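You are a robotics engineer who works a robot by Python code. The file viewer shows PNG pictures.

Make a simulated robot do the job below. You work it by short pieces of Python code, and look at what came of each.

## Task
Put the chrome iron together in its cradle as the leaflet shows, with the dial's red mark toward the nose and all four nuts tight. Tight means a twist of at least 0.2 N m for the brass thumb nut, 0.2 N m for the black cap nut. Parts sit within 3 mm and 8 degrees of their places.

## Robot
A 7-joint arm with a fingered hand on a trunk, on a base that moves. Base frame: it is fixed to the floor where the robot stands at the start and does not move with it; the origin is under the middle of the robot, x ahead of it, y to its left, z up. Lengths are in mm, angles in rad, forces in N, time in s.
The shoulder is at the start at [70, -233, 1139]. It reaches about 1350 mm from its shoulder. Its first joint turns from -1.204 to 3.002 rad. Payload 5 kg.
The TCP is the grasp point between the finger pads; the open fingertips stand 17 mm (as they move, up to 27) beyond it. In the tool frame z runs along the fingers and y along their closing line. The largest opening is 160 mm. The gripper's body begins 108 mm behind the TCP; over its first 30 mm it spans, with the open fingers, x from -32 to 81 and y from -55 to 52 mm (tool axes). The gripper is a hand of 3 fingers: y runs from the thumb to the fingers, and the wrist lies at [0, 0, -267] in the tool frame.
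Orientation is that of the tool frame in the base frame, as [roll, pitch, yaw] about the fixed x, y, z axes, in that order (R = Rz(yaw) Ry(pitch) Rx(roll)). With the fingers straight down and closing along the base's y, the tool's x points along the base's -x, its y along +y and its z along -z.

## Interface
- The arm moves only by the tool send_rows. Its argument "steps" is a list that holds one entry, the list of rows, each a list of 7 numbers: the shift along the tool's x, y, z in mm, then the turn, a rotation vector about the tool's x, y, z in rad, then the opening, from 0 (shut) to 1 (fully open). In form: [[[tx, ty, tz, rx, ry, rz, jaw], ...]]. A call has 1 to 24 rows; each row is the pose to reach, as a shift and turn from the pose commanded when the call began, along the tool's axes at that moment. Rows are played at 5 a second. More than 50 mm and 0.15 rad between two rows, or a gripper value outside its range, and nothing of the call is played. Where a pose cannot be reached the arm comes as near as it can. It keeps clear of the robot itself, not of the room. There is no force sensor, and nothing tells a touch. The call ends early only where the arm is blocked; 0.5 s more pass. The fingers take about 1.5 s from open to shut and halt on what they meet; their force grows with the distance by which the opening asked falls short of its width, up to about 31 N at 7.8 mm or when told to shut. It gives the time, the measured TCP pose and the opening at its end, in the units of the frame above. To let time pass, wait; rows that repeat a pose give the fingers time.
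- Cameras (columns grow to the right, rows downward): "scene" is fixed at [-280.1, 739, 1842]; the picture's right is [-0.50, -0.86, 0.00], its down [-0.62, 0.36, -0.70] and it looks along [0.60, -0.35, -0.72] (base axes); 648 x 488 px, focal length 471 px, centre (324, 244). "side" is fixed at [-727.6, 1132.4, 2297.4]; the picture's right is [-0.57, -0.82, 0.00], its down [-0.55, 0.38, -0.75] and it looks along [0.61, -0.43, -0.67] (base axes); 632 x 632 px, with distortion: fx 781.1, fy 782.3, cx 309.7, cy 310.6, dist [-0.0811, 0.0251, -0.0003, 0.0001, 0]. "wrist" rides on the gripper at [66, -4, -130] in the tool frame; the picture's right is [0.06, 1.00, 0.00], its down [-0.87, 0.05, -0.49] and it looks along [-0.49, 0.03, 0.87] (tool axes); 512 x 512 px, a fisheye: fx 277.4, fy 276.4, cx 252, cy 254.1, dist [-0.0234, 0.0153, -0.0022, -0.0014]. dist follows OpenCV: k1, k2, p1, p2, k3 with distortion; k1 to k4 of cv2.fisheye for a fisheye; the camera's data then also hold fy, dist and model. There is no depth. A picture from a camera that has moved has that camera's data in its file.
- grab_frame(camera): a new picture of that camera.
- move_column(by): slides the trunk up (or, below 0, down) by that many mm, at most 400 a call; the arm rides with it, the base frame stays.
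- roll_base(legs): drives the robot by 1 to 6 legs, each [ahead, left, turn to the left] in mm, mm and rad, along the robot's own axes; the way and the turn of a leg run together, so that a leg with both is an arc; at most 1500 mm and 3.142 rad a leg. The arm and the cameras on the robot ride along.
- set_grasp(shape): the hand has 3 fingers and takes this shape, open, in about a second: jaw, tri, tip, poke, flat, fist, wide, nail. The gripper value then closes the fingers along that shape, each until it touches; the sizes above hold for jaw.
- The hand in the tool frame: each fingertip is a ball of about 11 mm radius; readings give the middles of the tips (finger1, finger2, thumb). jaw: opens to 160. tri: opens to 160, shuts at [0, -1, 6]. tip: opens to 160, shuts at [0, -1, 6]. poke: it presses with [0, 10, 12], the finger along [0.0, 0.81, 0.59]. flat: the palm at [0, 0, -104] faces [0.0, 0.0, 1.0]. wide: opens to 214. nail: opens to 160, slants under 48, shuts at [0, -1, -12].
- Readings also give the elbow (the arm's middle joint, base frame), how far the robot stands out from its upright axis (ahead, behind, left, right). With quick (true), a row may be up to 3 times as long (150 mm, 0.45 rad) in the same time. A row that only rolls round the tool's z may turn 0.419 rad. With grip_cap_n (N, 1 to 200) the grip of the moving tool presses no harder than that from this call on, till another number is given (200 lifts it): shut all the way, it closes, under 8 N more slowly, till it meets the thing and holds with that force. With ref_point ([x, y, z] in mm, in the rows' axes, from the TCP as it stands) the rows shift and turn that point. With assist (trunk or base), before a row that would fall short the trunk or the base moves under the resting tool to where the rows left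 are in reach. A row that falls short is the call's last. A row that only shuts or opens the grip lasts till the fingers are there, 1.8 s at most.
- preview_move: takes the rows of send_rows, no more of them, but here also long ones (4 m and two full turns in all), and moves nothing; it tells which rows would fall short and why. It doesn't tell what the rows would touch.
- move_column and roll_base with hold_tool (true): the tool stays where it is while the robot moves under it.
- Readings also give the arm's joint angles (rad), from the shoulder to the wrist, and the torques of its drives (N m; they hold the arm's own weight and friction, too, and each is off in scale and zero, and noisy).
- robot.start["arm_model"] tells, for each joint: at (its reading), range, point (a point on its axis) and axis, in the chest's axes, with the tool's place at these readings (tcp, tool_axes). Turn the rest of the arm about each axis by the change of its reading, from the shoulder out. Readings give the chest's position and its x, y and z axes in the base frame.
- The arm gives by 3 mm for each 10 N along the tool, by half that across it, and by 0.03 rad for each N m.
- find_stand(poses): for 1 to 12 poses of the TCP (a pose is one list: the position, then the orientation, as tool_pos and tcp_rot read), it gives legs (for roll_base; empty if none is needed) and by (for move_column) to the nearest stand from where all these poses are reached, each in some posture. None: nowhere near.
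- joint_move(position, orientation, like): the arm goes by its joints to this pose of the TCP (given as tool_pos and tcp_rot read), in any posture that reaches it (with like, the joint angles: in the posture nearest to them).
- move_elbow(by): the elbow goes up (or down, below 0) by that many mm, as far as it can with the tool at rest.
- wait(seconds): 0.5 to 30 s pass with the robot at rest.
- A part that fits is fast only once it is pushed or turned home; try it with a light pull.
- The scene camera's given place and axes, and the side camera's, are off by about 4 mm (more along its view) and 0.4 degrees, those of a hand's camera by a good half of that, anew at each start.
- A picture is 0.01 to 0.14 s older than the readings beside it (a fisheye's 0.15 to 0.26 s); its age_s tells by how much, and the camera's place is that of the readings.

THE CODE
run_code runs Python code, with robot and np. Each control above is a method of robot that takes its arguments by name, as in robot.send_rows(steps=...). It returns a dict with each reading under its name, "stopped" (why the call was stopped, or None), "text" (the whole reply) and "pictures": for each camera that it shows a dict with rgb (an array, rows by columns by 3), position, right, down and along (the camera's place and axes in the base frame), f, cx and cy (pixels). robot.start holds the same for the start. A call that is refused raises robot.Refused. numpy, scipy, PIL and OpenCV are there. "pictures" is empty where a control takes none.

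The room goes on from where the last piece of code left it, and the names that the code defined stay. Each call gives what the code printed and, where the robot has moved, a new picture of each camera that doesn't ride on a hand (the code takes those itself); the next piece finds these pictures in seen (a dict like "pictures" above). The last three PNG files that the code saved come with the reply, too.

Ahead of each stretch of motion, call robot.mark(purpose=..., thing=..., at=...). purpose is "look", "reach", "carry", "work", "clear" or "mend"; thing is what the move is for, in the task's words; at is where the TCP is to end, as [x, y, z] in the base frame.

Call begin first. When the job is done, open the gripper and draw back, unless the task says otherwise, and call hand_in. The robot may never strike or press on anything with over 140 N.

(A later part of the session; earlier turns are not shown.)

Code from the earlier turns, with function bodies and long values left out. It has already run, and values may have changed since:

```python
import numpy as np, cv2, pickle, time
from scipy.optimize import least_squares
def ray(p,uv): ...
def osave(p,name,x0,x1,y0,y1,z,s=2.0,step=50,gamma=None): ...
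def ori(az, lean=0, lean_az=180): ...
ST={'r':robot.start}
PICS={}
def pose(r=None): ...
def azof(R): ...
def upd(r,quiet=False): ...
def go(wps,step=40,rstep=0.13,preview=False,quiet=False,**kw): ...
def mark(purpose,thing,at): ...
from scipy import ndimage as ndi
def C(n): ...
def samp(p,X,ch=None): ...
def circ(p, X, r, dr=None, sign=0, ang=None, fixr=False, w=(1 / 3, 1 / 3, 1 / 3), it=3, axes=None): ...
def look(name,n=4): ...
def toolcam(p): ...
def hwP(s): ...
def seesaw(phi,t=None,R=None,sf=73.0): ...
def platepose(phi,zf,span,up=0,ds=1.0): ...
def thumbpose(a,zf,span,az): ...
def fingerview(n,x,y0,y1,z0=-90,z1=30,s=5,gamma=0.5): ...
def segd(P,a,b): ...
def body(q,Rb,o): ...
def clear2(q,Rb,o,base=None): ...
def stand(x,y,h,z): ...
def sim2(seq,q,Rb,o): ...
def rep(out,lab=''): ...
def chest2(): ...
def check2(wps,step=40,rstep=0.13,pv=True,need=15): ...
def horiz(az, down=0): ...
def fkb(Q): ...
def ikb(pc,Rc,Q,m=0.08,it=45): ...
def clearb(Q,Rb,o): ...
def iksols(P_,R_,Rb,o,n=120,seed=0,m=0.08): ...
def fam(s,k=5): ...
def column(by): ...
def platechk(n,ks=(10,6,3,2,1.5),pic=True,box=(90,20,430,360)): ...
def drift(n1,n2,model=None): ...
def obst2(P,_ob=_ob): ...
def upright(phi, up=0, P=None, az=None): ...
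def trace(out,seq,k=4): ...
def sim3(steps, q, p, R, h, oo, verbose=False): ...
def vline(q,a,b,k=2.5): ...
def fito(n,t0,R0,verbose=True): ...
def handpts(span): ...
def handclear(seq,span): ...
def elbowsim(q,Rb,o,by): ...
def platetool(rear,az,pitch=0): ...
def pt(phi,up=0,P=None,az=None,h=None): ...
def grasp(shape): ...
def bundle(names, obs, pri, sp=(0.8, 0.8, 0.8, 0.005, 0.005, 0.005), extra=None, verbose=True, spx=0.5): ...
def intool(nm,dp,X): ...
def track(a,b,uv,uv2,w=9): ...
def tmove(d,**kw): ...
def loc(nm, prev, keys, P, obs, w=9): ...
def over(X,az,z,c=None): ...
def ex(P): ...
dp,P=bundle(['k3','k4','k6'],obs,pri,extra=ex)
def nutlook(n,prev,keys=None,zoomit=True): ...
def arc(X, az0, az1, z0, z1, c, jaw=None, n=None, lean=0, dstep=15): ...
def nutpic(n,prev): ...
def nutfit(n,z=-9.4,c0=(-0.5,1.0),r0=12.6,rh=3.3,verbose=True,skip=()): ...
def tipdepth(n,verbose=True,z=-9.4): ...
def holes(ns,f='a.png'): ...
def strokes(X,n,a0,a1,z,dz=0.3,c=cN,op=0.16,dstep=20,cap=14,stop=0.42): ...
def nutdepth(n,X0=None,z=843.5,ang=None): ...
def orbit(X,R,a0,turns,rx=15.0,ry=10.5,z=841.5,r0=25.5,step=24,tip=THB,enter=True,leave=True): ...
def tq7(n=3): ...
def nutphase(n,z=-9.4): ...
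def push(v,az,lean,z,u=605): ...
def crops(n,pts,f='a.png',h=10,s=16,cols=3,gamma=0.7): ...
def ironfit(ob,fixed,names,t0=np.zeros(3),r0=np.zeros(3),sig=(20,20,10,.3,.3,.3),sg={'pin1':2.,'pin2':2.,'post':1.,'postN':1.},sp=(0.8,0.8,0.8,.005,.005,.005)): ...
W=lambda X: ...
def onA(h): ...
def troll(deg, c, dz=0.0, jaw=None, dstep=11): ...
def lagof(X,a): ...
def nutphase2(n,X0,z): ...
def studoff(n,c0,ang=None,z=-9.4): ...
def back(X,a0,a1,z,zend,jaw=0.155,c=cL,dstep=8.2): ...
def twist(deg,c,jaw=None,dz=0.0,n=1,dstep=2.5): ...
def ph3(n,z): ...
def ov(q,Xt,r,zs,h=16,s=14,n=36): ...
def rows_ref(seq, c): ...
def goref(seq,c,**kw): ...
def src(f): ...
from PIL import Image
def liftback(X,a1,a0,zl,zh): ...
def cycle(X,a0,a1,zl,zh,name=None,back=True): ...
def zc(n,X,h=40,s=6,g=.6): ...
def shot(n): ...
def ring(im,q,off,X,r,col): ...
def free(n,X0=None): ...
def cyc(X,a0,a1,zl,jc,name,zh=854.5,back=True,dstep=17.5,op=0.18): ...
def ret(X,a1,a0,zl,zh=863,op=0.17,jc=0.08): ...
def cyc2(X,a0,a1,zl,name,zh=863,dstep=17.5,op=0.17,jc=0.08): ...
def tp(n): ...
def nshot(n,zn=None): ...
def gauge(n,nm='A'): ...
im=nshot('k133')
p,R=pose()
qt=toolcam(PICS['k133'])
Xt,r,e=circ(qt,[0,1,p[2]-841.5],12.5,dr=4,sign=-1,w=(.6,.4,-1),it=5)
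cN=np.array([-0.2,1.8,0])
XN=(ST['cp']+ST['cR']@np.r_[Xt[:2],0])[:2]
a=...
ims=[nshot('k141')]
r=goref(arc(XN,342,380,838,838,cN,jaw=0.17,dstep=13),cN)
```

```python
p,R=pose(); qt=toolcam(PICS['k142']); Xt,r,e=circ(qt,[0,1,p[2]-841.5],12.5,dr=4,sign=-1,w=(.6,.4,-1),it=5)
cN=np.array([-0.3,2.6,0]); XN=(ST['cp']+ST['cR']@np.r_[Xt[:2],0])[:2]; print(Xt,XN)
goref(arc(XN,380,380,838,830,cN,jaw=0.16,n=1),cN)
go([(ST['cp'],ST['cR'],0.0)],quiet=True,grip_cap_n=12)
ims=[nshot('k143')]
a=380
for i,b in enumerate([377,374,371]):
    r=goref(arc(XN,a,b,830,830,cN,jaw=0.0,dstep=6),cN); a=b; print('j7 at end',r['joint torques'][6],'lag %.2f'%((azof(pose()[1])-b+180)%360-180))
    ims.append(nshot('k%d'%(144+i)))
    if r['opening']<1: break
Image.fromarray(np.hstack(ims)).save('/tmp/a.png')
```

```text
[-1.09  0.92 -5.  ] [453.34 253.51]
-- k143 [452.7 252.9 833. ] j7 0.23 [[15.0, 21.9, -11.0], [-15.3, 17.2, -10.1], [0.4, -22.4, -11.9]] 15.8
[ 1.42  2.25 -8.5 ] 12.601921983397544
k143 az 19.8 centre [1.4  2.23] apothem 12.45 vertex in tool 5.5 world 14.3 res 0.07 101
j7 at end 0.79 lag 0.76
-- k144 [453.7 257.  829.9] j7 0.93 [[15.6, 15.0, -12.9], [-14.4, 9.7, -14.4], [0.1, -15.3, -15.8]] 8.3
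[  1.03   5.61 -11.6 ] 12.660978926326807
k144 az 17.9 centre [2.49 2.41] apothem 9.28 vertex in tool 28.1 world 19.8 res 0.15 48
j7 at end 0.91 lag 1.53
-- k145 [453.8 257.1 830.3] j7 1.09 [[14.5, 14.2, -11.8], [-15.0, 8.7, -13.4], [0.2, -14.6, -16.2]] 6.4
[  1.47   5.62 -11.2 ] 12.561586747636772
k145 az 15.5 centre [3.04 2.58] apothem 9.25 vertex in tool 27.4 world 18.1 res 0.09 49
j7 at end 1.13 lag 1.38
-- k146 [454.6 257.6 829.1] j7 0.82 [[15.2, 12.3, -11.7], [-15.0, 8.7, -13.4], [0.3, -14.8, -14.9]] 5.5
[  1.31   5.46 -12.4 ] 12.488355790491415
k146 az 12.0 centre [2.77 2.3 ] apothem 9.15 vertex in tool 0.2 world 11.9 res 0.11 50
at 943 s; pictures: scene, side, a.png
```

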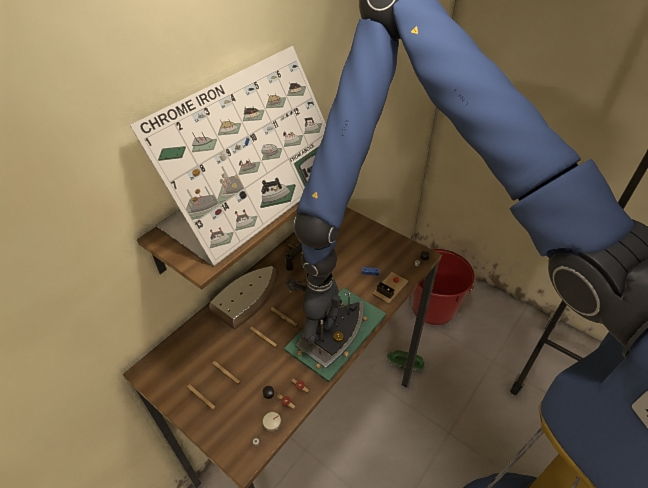

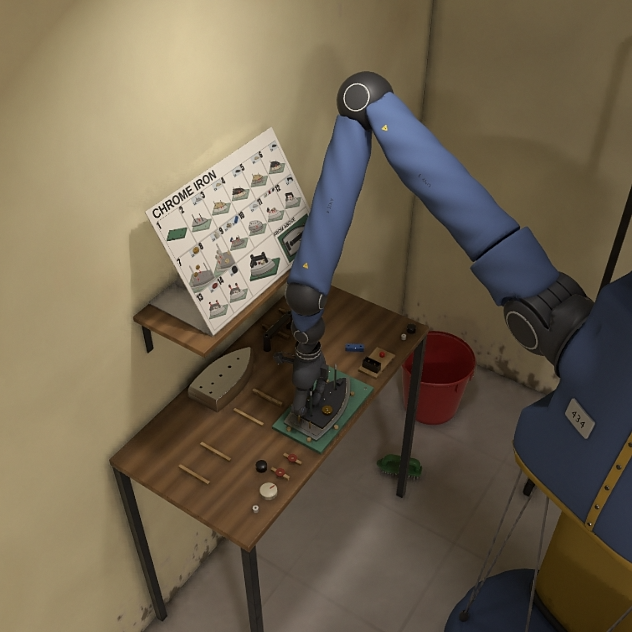

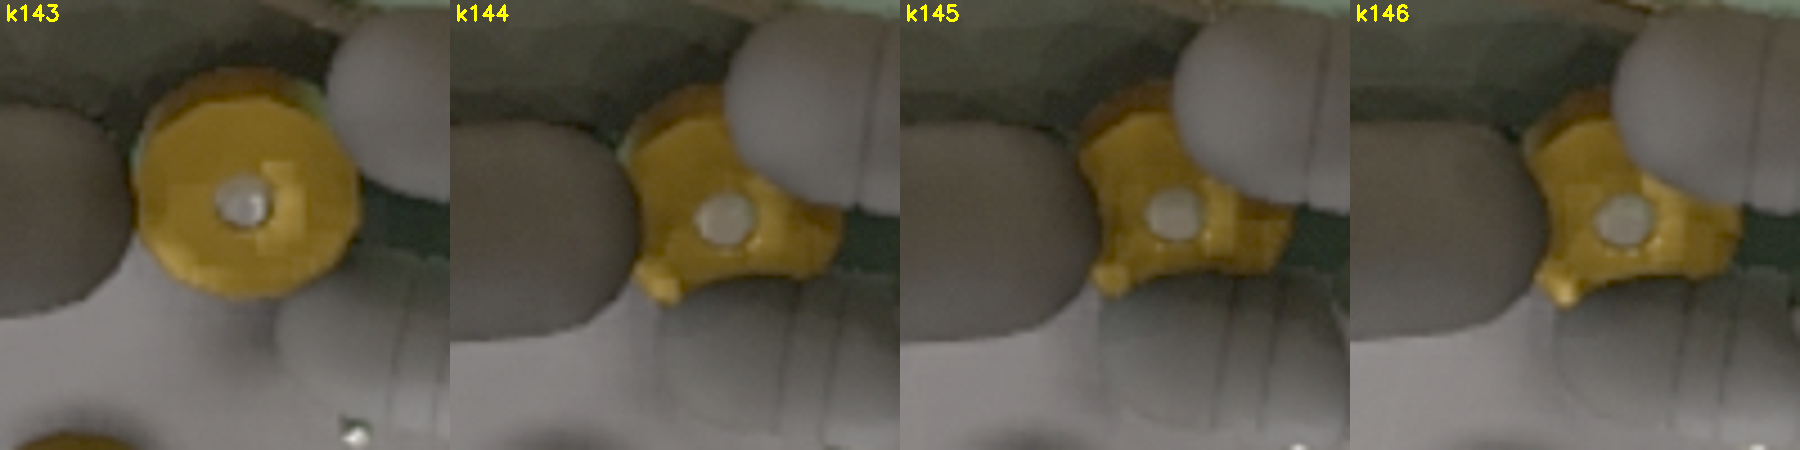

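```python
def phin(n,z,c0=None,show=False):
    # in-grip phase: centre from the stud, brass/non-finger edge points only
    qt=toolcam(PICS[n]); Y,r2,e=circ(qt,[c0[0],c0[1],z],3.0,dr=2.5,sign=-1,w=(-1,0,1.6),it=6)
    X=np.array([Y[0],Y[1],z])
    a=np.radians(np.arange(0,360,2.0)); rs=np.linspace(10.5,14.5,81); dirs=np.c_[np.cos(a),np.sin(a),0*a]
    v=samp(qt,X+rs[None,:,None]*dirs[:,None,:]); y=v[...,0]*0.6+v[...,1]*0.4-v[...,2]
    g=-ndi.gaussian_filter1d(y,5,axis=1,order=1); re=rs[g.argmax(1)]; gm=g.max(1); ok=(abs(re-12.55)<0.75)&(gm>0.3*np.percentile(gm,85))&(y[:,0]>0.6*np.percentile(y[:,0],85))
    ok=ndi.binary_erosion(np.r_[ok,ok,ok],iterations=2)[180:360]
    def f(x):
        t=(a-x[0]+np.pi/12)%(np.pi/6)-np.pi/12; t=np.pi/12-abs(t)
        return np.r_[(x[1]/np.cos(t)+x[2]*np.cos(a)+x[3]*np.sin(a)-re)[ok],x[2]*.5,x[3]*.5]
    sols=[least_squares(f,[p0,12.4,0,0],loss='cauchy',f_scale=0.12) for p0 in np.radians([0,5,10,15,20,25])]
    best=min(sols,key=lambda s:s.cost); az=azof(tp(n)[1]); ph=np.degrees(best.x[0])%30
    print(n,'az %.1f'%az,'centre',(X[:2]+best.x[2:]).round(1),'apo %.2f tool %.1f world %.1f'%(best.x[1],ph,(az-ph)%30),'n',ok.sum(),'cost %.2f worst %.2f'%(best.cost,max(s.cost for s in sols)))
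    return (az-ph)%30
for n in ['k134','k135','k136','k137','k138','k139','k140','k143','k144','k145','k146']:
    phin(n,tp(n)[0][2]-841.6,(0,4))
ims=[]
for n in ['k144','k145','k146']:
    im=np.array(Image.fromarray(PICS[n]['rgb'][150:400,60:330]).resize((810,750),Image.BICUBIC)); ims.append((255*(im/255.)**.5).astype(np.uint8))
Image.fromarray(np.hstack(ims[::2])).save('/tmp/a.png')
```

```text
k134 az 17.9 centre [0.  2.2] apo 12.41 tool 7.4 world 10.5 n 72 cost 0.19 worst 0.20
k135 az 12.0 centre [0.3 3.2] apo 12.28 tool 2.8 world 9.2 n 61 cost 0.20 worst 0.20
k136 az 5.4 centre [-1.2  3.5] apo 12.37 tool 9.5 world 25.9 n 62 cost 0.22 worst 0.22
k137 az 359.5 centre [-1.1  4.3] apo 12.33 tool 13.2 world 16.3 n 37 cost 0.07 worst 0.07
k138 az 354.0 centre [-1.5  3.9] apo 12.27 tool 12.7 world 11.2 n 36 cost 0.06 worst 0.06
k139 az 348.4 centre [-1.3  3.8] apo 12.33 tool 9.3 world 9.1 n 26 cost 0.04 worst 0.04
k140 az 343.0 centre [-2.4  2.9] apo 12.16 tool 3.0 world 10.0 n 31 cost 0.08 worst 0.08
k143 az 19.8 centre [1.5 2.2] apo 12.44 tool 6.8 world 13.0 n 168 cost 0.56 worst 1.61
k144 az 17.9 centre [1.1 5.5] apo 12.46 tool 6.7 world 11.3 n 47 cost 0.12 worst 0.12
k145 az 15.5 centre [1.6 5.5] apo 12.40 tool 5.0 world 10.5 n 46 cost 0.15 worst 0.15
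k146 az 12.0 centre [1.4 5.4] apo 12.33 tool 0.8 world 11.2 n 51 cost 0.14 worst 0.14
at 943 s; pictures: a.png
```

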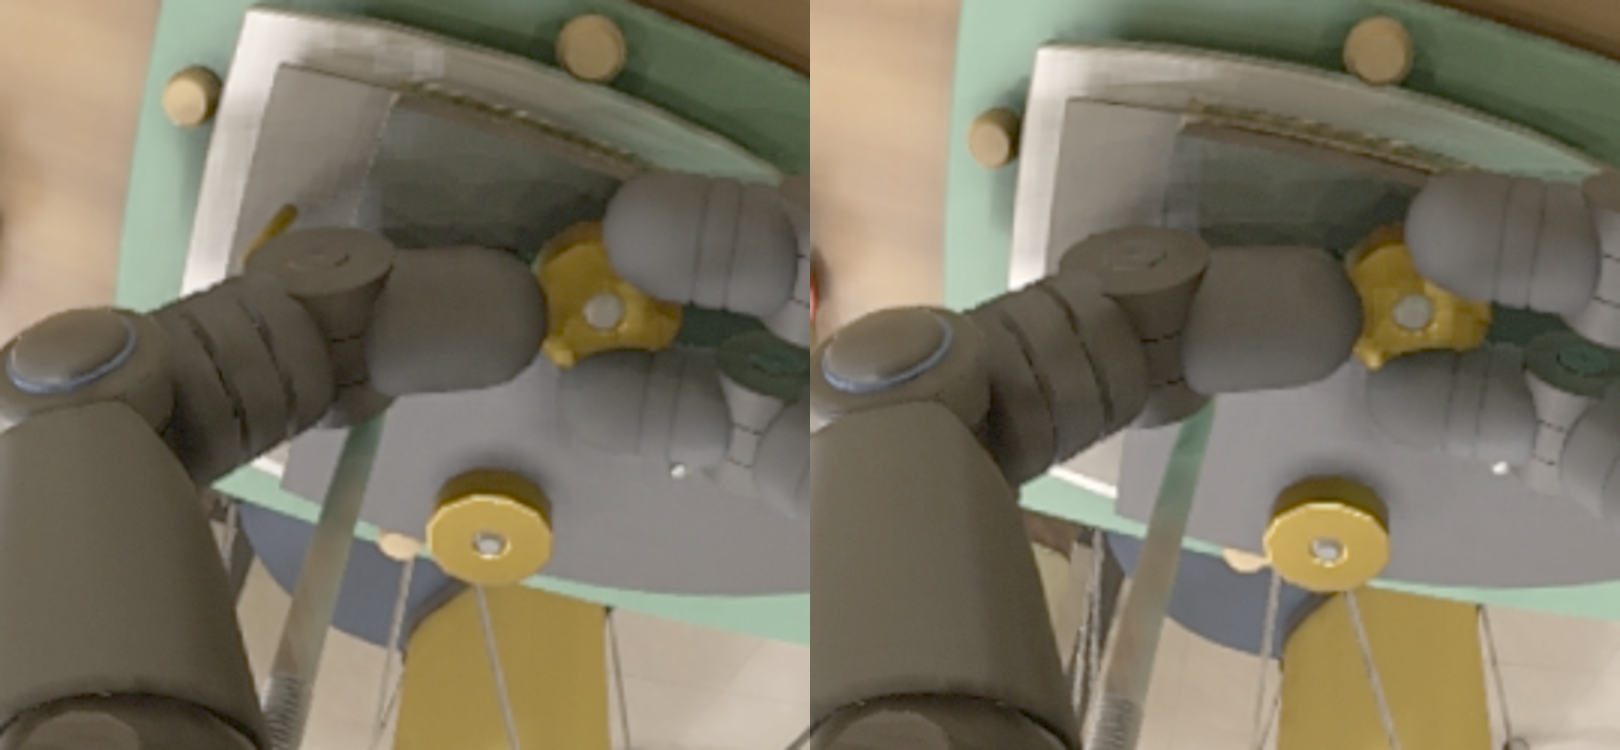

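```python
def onplane(qt,px,n,d):
    o=qt['position']; v=np.ravel(ray(qt,np.array(px,float))); 
    if len(v)>3: v=v[-3:]
    t=(d-o@n)/(v@n); return o+t*v
for n,pj in [('k144',(320,258)),('k146',(1135-810,257))]:
    qt=toolcam(PICS[n]); px=(60+pj[0]/3-.33,150+pj[1]/3-.33)
    for xx in (11,13): 
        J=onplane(qt,px,np.array([1.,0,0]),xx); E=onplane(qt,(px[0]+73/3,px[1]),np.array([1.,0,0]),xx); print(n,'joint',J.round(1),'radius',np.linalg.norm(E-J).round(1))
    p,R=tp(n); print(' tcp',p.round(1),'post in tool',(R.T@(P['post']+[0.5,0,0]-p)).round(1),'rear',(R.T@(np.r_[P['rear'][:2],850]-p)).round(1))
```

```text
k144 joint [ 11.  -39.4 -16.9] radius 11.6
k144 joint [ 13.  -38.1 -20.9] radius 11.2
 tcp [453.7 257.  829.9] post in tool [  5.6 -53.2 -15.1] rear [-17.5 -31.6 -20.5]
k146 joint [ 11.  -38.7 -16.5] radius 11.6
k146 joint [ 13.  -37.4 -20.5] radius 11.2
 tcp [454.6 257.6 829.1] post in tool [ -1.  -53.1 -15.9] rear [-21.8 -29.2 -21.2]
at 943 s; pictures: none, as the robot has not moved
```

```python
go([(ST['cp'],ST['cR'],0.16)],quiet=True)
im=nshot('k147'); nutphase2('k147',P['A'],841.8); ims=[im]
r=goref(arc(XN,371,371,830,836,cN,jaw=0.16,n=1)+arc(XN,371,361,836,836,cN,jaw=0.16,dstep=13),cN)
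ims.append(nshot('k148')); nutphase2('k148',P['A'],841.8)
Image.fromarray(np.hstack(ims)).save('/tmp/a.png')
```

```text
-- k147 [456.5 254.8 830.5] j7 0.0 [[14.4, 22.8, -12.4], [-14.8, 22.2, -11.8], [0.0, -22.8, -13.9]] 24.6
[ -1.68   1.7  -11.  ] 12.552651680906282
k147 az 10.5 centre [-1.67  1.64] apothem 12.40 vertex in tool 26.8 world 13.7 res 0.04 101
k147 centre [455.34 252.96] apothem 12.37 world vertex 13.1 180
-- k148 [456.6 254.8 834.5] j7 0.09 [[14.9, 24.1, -10.8], [-14.8, 22.4, -11.3], [-0.4, -25.1, -13.5]] 24.8
[-0.47  2.73 -7.  ] 12.530781493156978
k148 az 0.9 centre [-0.4   2.74] apothem 12.41 vertex in tool 17.1 world 13.8 res 0.06 101
k148 centre [456.32 252.11] apothem 12.34 world vertex 13.3 180
at 950 s; pictures: scene, side, a.png
```

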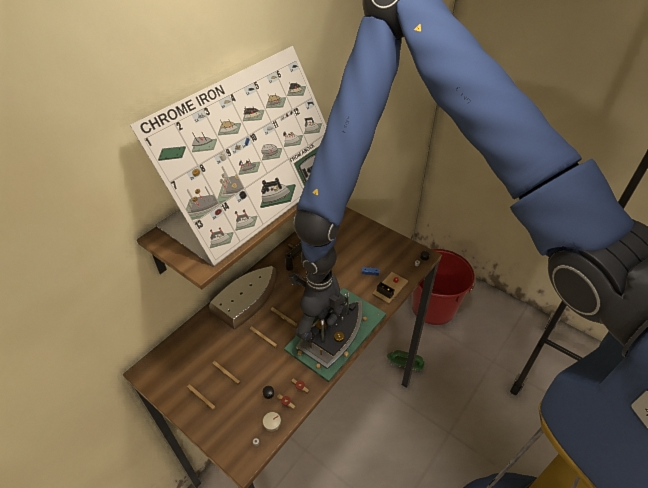

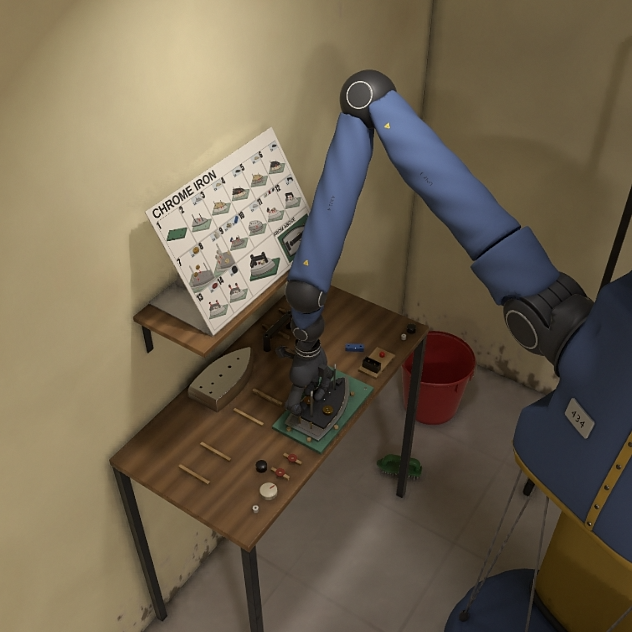

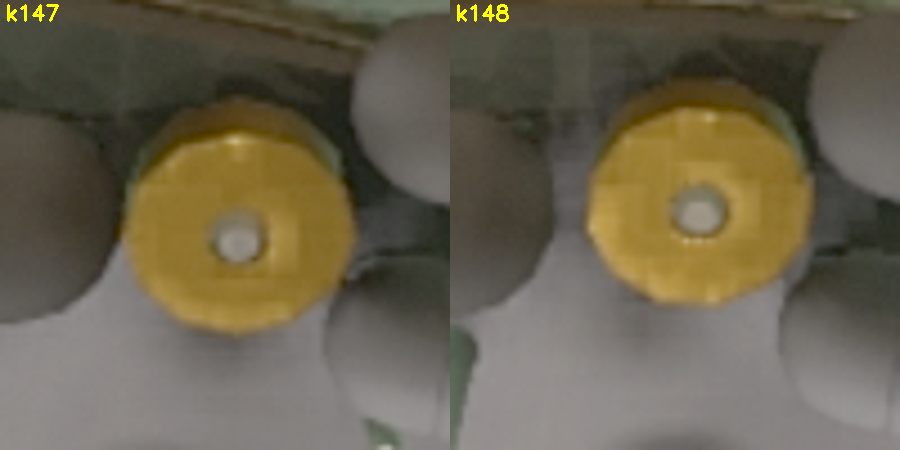

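```python
goref(arc(XN,361,361,836,831,cN,jaw=0.16,n=1),cN)
go([(ST['cp'],ST['cR'],0.0)],quiet=True,grip_cap_n=14)
def tshot(n,b):
    look(n,2); r=ST['r']; p,R=pose()
    print('--',n,'dev',(p-ST['cp']).round(1),'j7',r['joint torques'][6],'lag %.2f'%((azof(R)-b+180)%360-180),r['fingertips'],r['opening'])
    ph=phin(n,p[2]-841.6,(0,4))
    im=np.array(Image.fromarray(PICS[n]['rgb'][205:305,200:300]).resize((450,450),Image.BICUBIC)); im=np.ascontiguousarray((255*(im/255.)**.55).astype(np.uint8)); cv2.putText(im,n,(5,20),0,0.7,(255,255,0),2); return im
ims=[tshot('k149',361)]
a=361
for i,b in enumerate([358.5,356,354]):
    r=goref(arc(XN,a,b,831,831,cN,jaw=0.0,dstep=6),cN); a=b; print('j7 at end',r['joint torques'][6],'lag %.2f'%((azof(pose()[1])-b+180)%360-180))
    ims.append(tshot('k%d'%(150+i),b))
    if r['opening']<1: break
Image.fromarray(np.hstack(ims)).save('/tmp/a.png')
```

```text
-- k149 dev [1.9 0.  1.2] j7 0.09 lag -0.20 [[14.9, 12.9, -10.1], [-15.6, 13.0, -10.8], [0.8, -16.6, -11.9]] 5.5
k149 az 0.8 centre [-0.1  2.8] apo 12.42 tool 8.5 world 22.4 n 72 cost 0.25 worst 0.67
j7 at end 0.09 lag 0.01
-- k150 dev [ 2.7 -1.1  0.2] j7 0.27 lag 0.30 [[14.8, 13.0, -11.5], [-14.8, 3.1, -16.1], [0.0, -13.9, -16.3]] 4.1
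k150 az 358.8 centre [0.7 4.9] apo 12.64 tool 3.4 world 25.4 n 43 cost 0.24 worst 0.25
j7 at end 0.02 lag 0.16
-- k151 dev [ 1.6 -2.  -1.3] j7 0.26 lag 0.16 [[14.9, 13.9, -11.7], [-14.8, 3.1, -16.1], [0.5, -12.9, -15.7]] 3.8
k151 az 356.2 centre [1.8 5.6] apo 12.49 tool 1.1 world 25.1 n 46 cost 0.17 worst 0.20
j7 at end 0.68 lag 0.56
-- k152 dev [ 1.  -0.8 -0.9] j7 0.47 lag 0.50 [[14.7, 13.6, -11.2], [-14.9, 2.2, -17.0], [-0.1, -14.2, -15.2]] 4.2
k152 az 354.5 centre [2.6 4.6] apo 12.27 tool 3.6 world 20.9 n 36 cost 0.14 worst 0.28
at 957 s; pictures: scene, side, a.png
```

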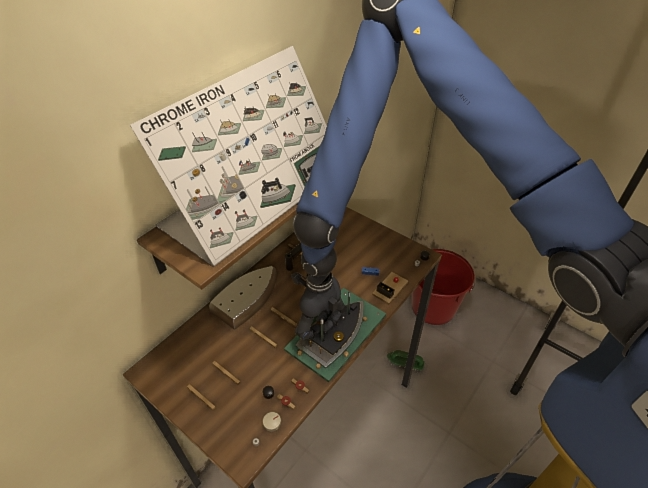

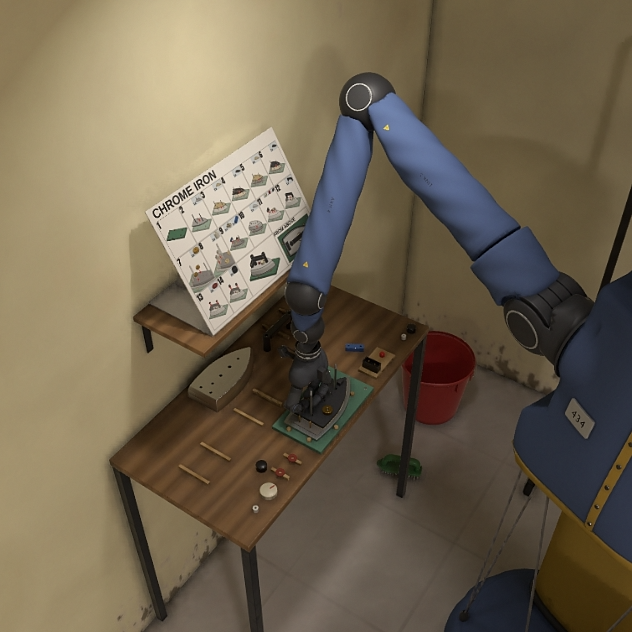

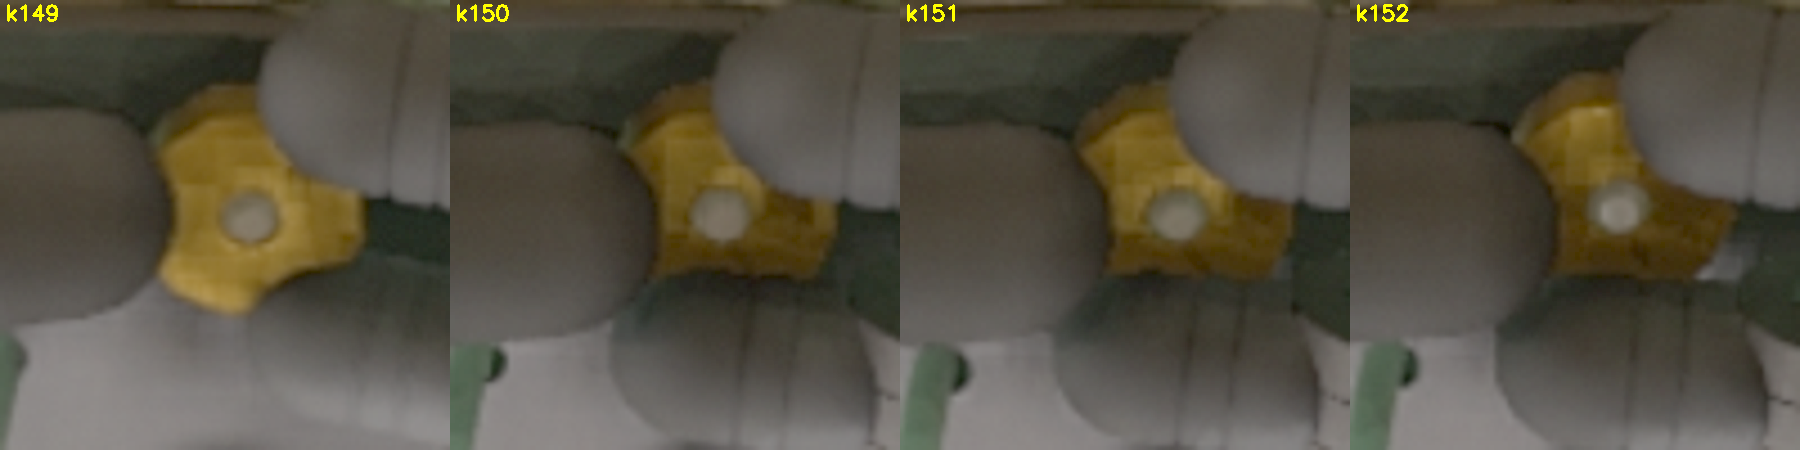

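```python
go([(ST['cp'],ST['cR'],0.16)],quiet=True)
r=goref(arc(XN,354,354,831,836,cN,jaw=0.16,n=1)+arc(XN,354,380,836,836,cN,jaw=0.16,dstep=13),cN)
ims=[nshot('k153')]; nutphase2('k153',P['A'],841.8)
p,R=pose(); qt=toolcam(PICS['k153']); Xt,r,e=circ(qt,[0,2,p[2]-841.5],12.5,dr=4,sign=-1,w=(.6,.4,-1),it=5)
XN=(ST['cp']+ST['cR']@np.r_[Xt[:2],0])[:2]; print(Xt,XN); cN=np.array([0.0,3.2,0])
goref(arc(XN,380,380,836,830,cN,jaw=0.15,n=1),cN)
go([(ST['cp'],ST['cR'],0.0)],quiet=True,grip_cap_n=22)
ims.append(tshot('k154',380))
Image.fromarray(np.hstack(ims)).save('/tmp/a.png')
```

```text
-- k153 [454.7 254.3 834.9] j7 0.19 [[14.9, 23.9, -11.6], [-14.8, 22.7, -10.1], [0.5, -23.0, -13.3]] 25.7
[ 1.04  2.94 -6.6 ] 12.581693237285414
k153 az 19.8 centre [1.04 2.88] apothem 12.44 vertex in tool 1.7 world 18.1 res 0.06 101
k153 centre [456.83 251.97] apothem 12.43 world vertex 17.6 180
[ 1.06  2.92 -6.6 ] [454.72 253.67]
-- k154 dev [ 0.9 -3.1  2.5] j7 0.3 lag -0.00 [[15.7, 21.3, -10.6], [-14.8, 18.9, -9.3], [0.5, -21.5, -12.5]] 15.6
k154 az 20.0 centre [1.6 2.8] apo 12.33 tool 2.8 world 17.2 n 172 cost 0.99 worst 1.00
at 961 s; pictures: scene, side, a.png
```

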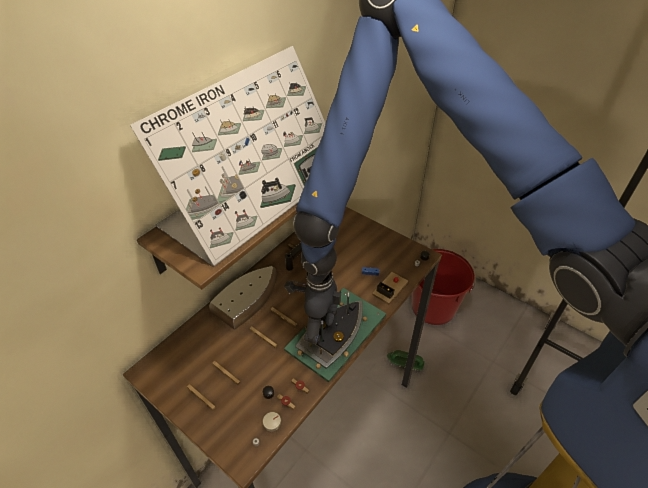

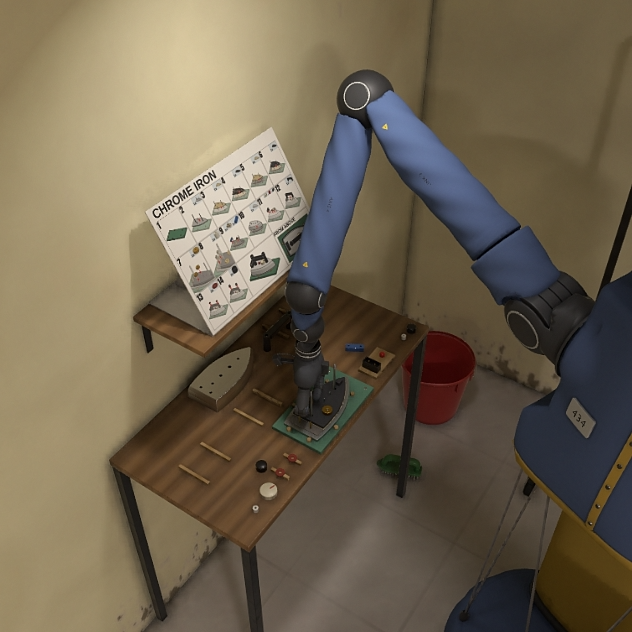

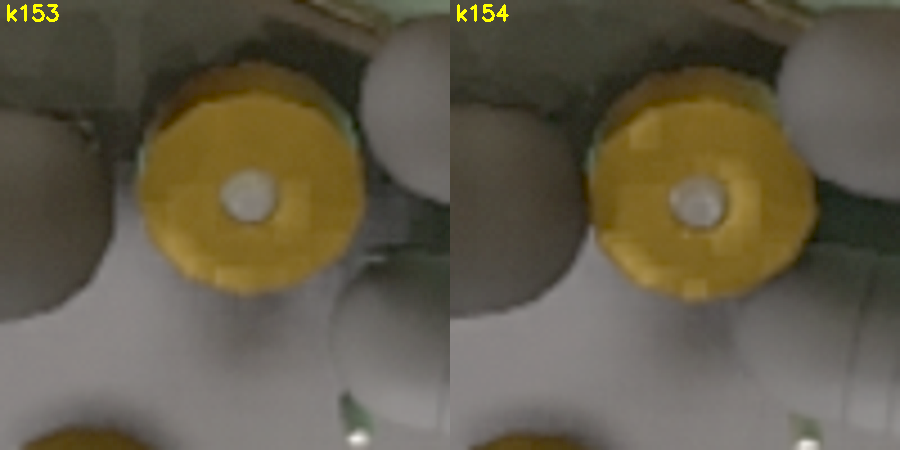

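```python
r=robot.wait(seconds=0.8); upd(r,True); print(r['fingertips'],r['opening'],r['joint torques'][6])
ims=[tshot('k155',380)]
Image.fromarray(np.hstack(ims)).save('/tmp/a.png')
```

```text
[[15.2, 20.5, -9.4], [-16.0, 17.5, -10.4], [0.5, -21.5, -12.5]] 14.4 0.24
-- k155 dev [ 1.8 -4.5  4. ] j7 0.21 lag -0.12 [[15.0, 19.1, -10.8], [-15.2, 15.9, -9.8], [-0.2, -22.8, -11.8]] 14.6
k155 az 19.9 centre [0.7 1.2] apo 12.52 tool 2.7 world 17.2 n 173 cost 0.80 worst 0.81
at 963 s; pictures: scene, side, a.png
```

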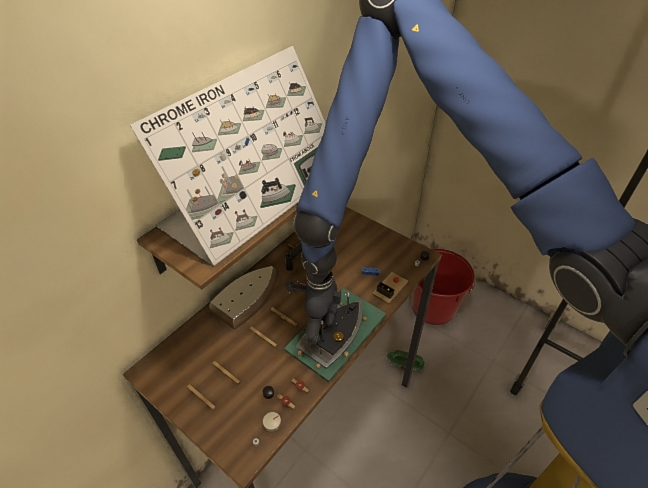

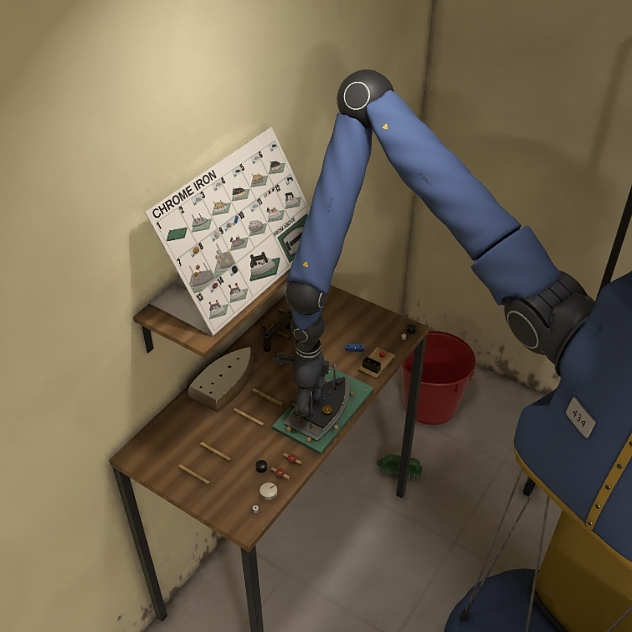

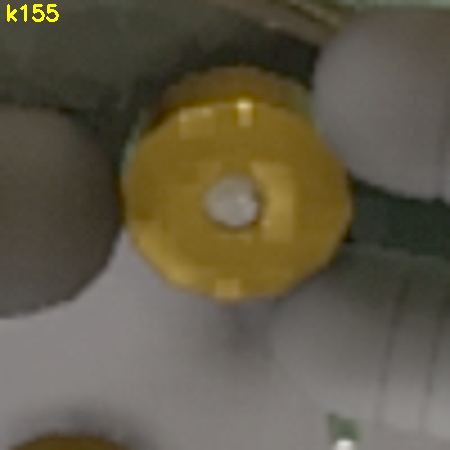

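```python
r=goref(arc(XN,380,377,830,830,cN,jaw=0.0,n=1)+arc(XN,377,377,830,830,cN,jaw=0.0,n=2),cN)
print(r['fingertips'],r['opening'],r['joint torques'][6])
ims=[tshot('k156',377)]
Image.fromarray(np.hstack(ims)).save('/tmp/a.png')
```

```text
[[14.6, 13.6, -13.2], [-15.4, 6.5, -14.0], [0.1, -13.5, -16.7]] 6.8 1.18
-- k156 dev [-1.7 -1.3  2.3] j7 1.08 lag 1.85 [[14.6, 18.8, -11.0], [-15.3, 9.6, -12.1], [0.1, -17.6, -13.6]] 8.0
k156 az 18.8 centre [1.7 5.9] apo 12.58 tool 7.4 world 11.5 n 62 cost 0.18 worst 0.18
at 964 s; pictures: scene, side, a.png
```

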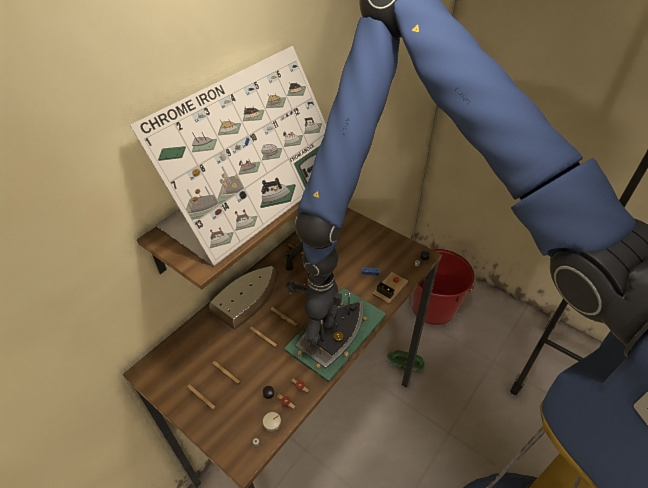

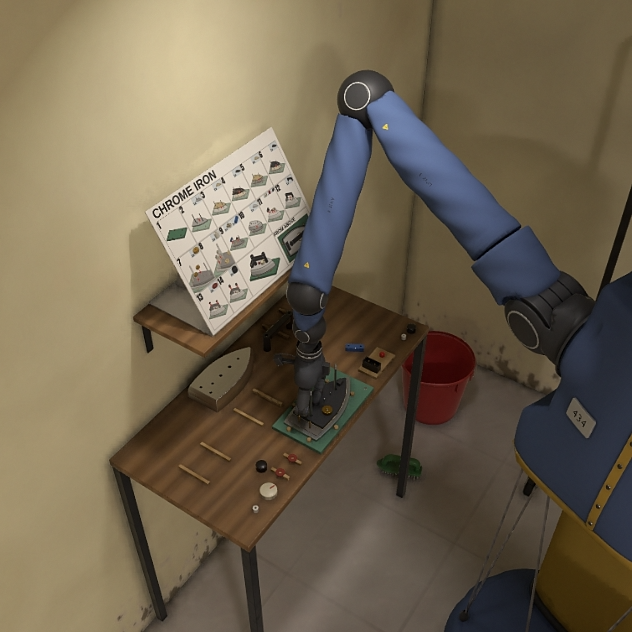

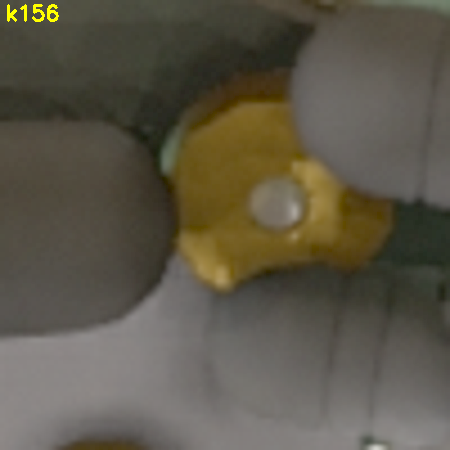

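```python
s=arc(XN,377,371,830,830,cN,jaw=0.0,n=1)+arc(XN,371,371,830,830,cN,jaw=0.0,n=2)+arc(XN,371,349,830,830,cN,jaw=0.0,n=1)+arc(XN,349,344,830,830,cN,jaw=0.16,n=1)
r=goref(s,cN); print(r['fingertips'],r['opening'],r['joint torques'][6],r['stopped'])
r=goref(arc(XN,344,352,830,841,cN,jaw=0.16,n=2),cN)
ims=[nshot('k157')]; nutphase2('k157',P['A'],841.8); nutphase2('k157',P['B'],841.8); print(gauge('k157'))
Image.fromarray(PICS['k157']['rgb'][100:400,100:400]).resize((900,900),Image.LANCZOS).save('/tmp/a.png')
```

```text
[[14.9, 22.1, -11.5], [-15.0, 16.9, -14.0], [-0.5, -22.5, -13.1]] 17.8 0.48 None
-- k157 [457.5 256.7 840. ] j7 0.18 [[14.8, 24.2, -11.6], [-14.8, 23.3, -12.1], [-0.3, -24.9, -12.9]] 25.7
[-1.44  4.52 -1.5 ] 12.480283748665835
k157 az 351.6 centre [-1.4  4.5] apothem 12.37 vertex in tool 8.9 world 12.7 res 0.09 101
k157 centre [455.6  252.37] apothem 12.34 world vertex 11.5 180
k157 centre [399.21 253.05] apothem 12.52 world vertex 3.0 174
(np.float64(1.245413450740936), np.float64(0.008640244008064733), np.float64(0.1057875211384232), np.float64(26.488797723223644), np.float64(12.4971812072345), np.float64(0.5342828521582113))
at 967 s; pictures: scene, side, a.png
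```

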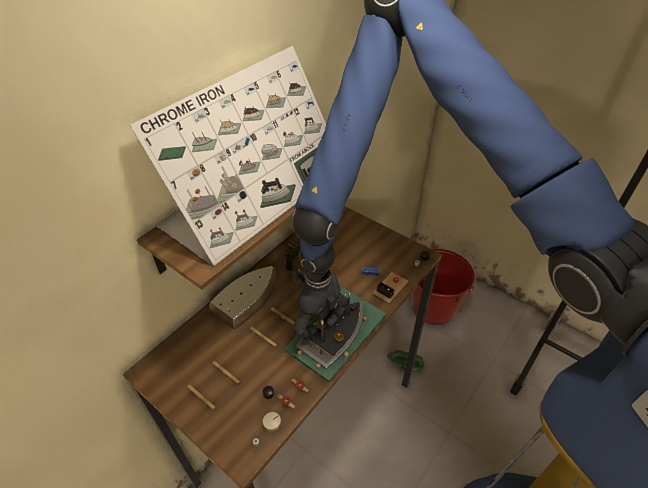

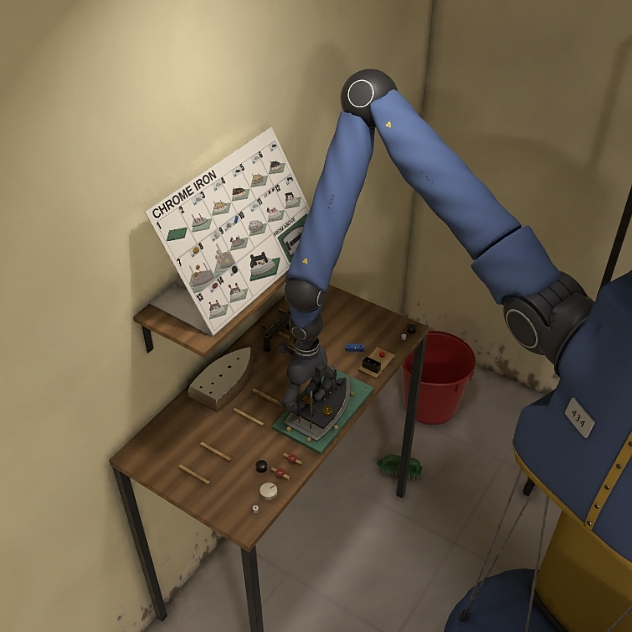

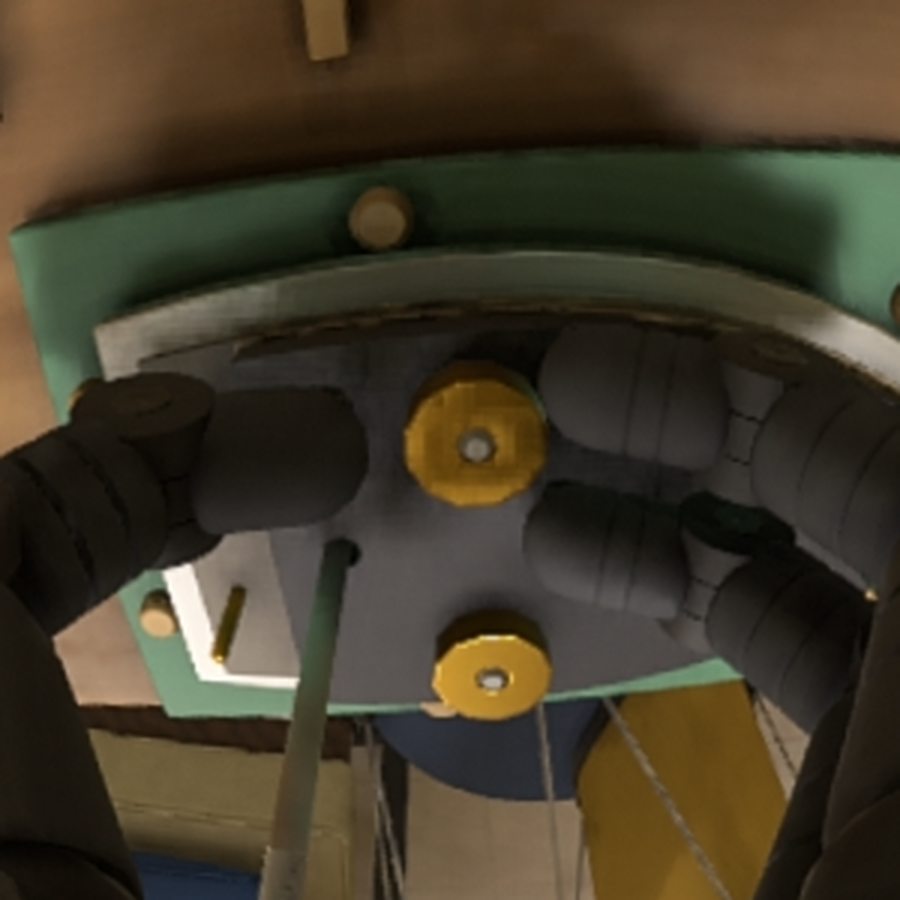

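```python
p,R=pose(); qt=toolcam(PICS['k157']); Xt,r,e=circ(qt,[-1,4,p[2]-841.5],12.5,dr=4,sign=-1,w=(.6,.4,-1),it=5)
XN=(ST['cp']+ST['cR']@np.r_[Xt[:2],0])[:2]-[0.5,0]; print(Xt,XN); cN=np.array([0.0,2.4,0])
goref(arc(XN,352,358,841,836,cN,jaw=0.16,n=1)+arc(XN,358,358,836,831,cN,jaw=0.16,n=1),cN)
go([(ST['cp'],ST['cR'],0.0)],quiet=True,grip_cap_n=5)
ims=[tshot('k158',358)]
r=goref(arc(XN,358,366,831,831,cN,jaw=0.0,n=2),cN); print(r['joint torques'][6])
ims.append(tshot('k159',366))
Image.fromarray(np.hstack(ims)).save('/tmp/a.png')
```

```text
[-1.43  4.59 -1.5 ] [452.61 252.49]
-- k158 dev [ 2.8 -3.2  0.5] j7 0.22 lag -0.18 [[15.4, 13.4, -10.1], [-15.9, 11.6, -11.0], [0.2, -17.8, -12.5]] 5.3
k158 az 357.8 centre [0.9 1.9] apo 12.32 tool 9.3 world 18.6 n 70 cost 0.23 worst 0.24
0.07
-- k159 dev [ 2.3 -2.1 -0.3] j7 -0.01 lag -0.44 [[14.8, 13.1, -10.7], [-15.1, 11.9, -10.9], [-0.2, -15.8, -13.5]] 6.5
k159 az 5.6 centre [0.6 3.3] apo 12.33 tool 8.8 world 26.8 n 70 cost 0.24 worst 0.24
at 972 s; pictures: scene, side, a.png
```

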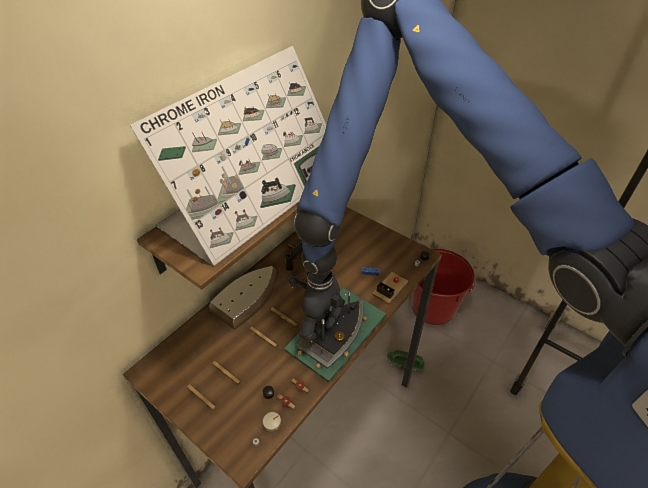

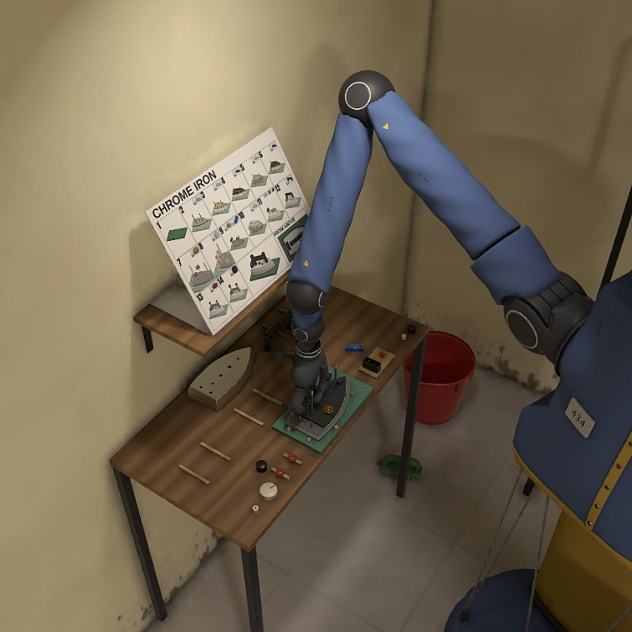

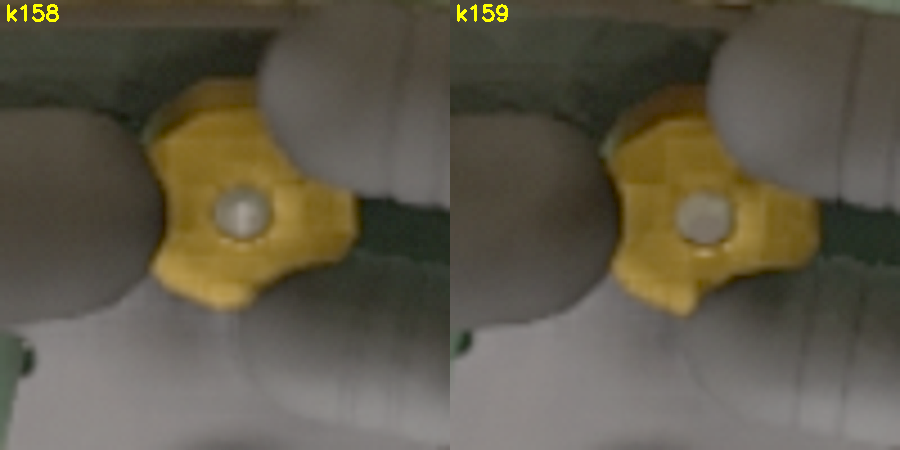

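```python
q=C('k88'); 
for v_ in (244,252,260):
    us=np.arange(466,486,0.1); pr=samp(q,np.c_[us,v_+0*us,830.3+0*us]).mean(-1); print(v_,'edge u',us[np.argmin(ndi.gaussian_filter1d(pr,3)[:130])].round(1),'nut u 455.5')
go([(ST['cp'],ST['cR'],0.16)],quiet=True,grip_cap_n=200)
mark('work','brass thumb nut (far)',[422,255,847])
p0=ST['cp'].copy(); p0[2]=895
p1=np.array([445,250,940.]); p2=np.array([428,256,944.]); p3=np.array([428,256,870.])
print(check2([(p0,ST['cR'],0.16),(p1,ori(300),0.3),(p2,ori(270),0.62),(p3,ori(270),0.62)]))
```

```text
244 edge u 466.0 nut u 455.5
252 edge u 469.7 nut u 455.5
260 edge u 468.9 nut u 455.5
sim q [-0.06  2.12 -0.68  2.33 -0.68 -0.02  0.15] elb [ 441.  -11. 1562.] err 0.0 {'shelf': 61, 'studs': 23, 'leaflet': 63} margin 0.15 j4
18 rows: every row is in reach
True
at 976 s; pictures: scene, side
```

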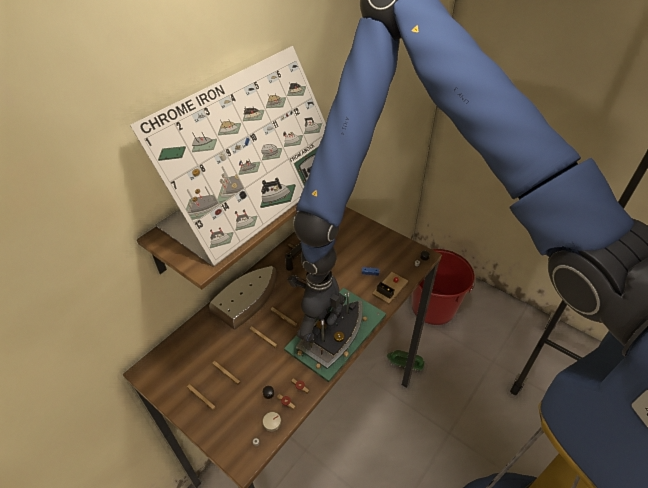

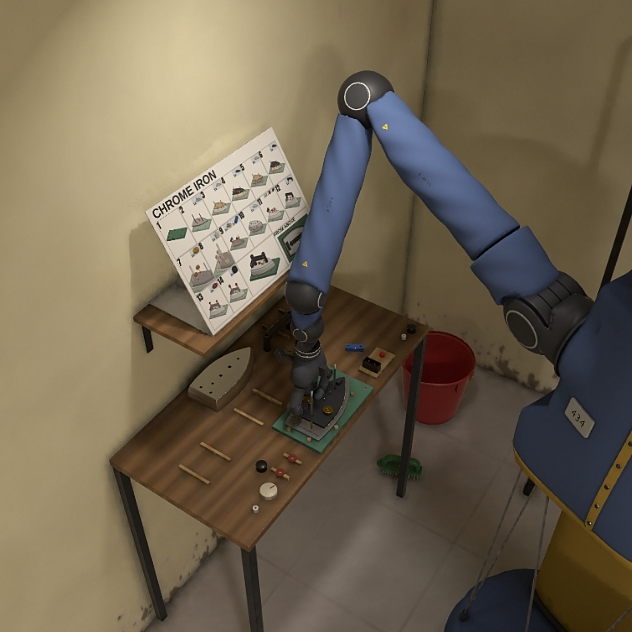

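```python
p3=np.array([425,255,862.])
go([(p0,ST['cR'],0.16,25),(p1,ori(300),0.3),(p2,ori(270),0.62)],quiet=True)
print(ST['r']['fingertips'])
go([(p3,ori(270),0.62,25)],quiet=True)
look('k160'); p,R=pose(); print(p,ST['cp'],ST['r']['fingertips'],ST['r']['joint torques'][6])
nutphase2('k160',P['A'],841.8); nutphase2('k160',P['B'],841.8)
q=C('k160')
Image.fromarray((255*(PICS['k160']['rgb'][90:390,60:440]/255.)**.7).astype(np.uint8)).resize((1330,1050),Image.LANCZOS).save('/tmp/a.png')
osave(q,455,500,225,280,830.3,16,'/tmp/b.png') if False else None
```

```text
[[14.6, 58.5, 7.2], [-15.1, 59.8, 6.6], [0.3, -61.7, 4.3]]
[427.02 253.64 862.3 ] [425. 255. 862.] [[14.6, 59.7, 6.7], [-15.1, 59.8, 6.6], [-0.6, -61.9, 5.1]] 0.21
k160 centre [457.2  253.35] apothem 12.63 world vertex 26.6 180
k160 centre [400.6 252.5] apothem 12.56 world vertex 5.5 180
at 985 s; pictures: scene, side, a.png
```

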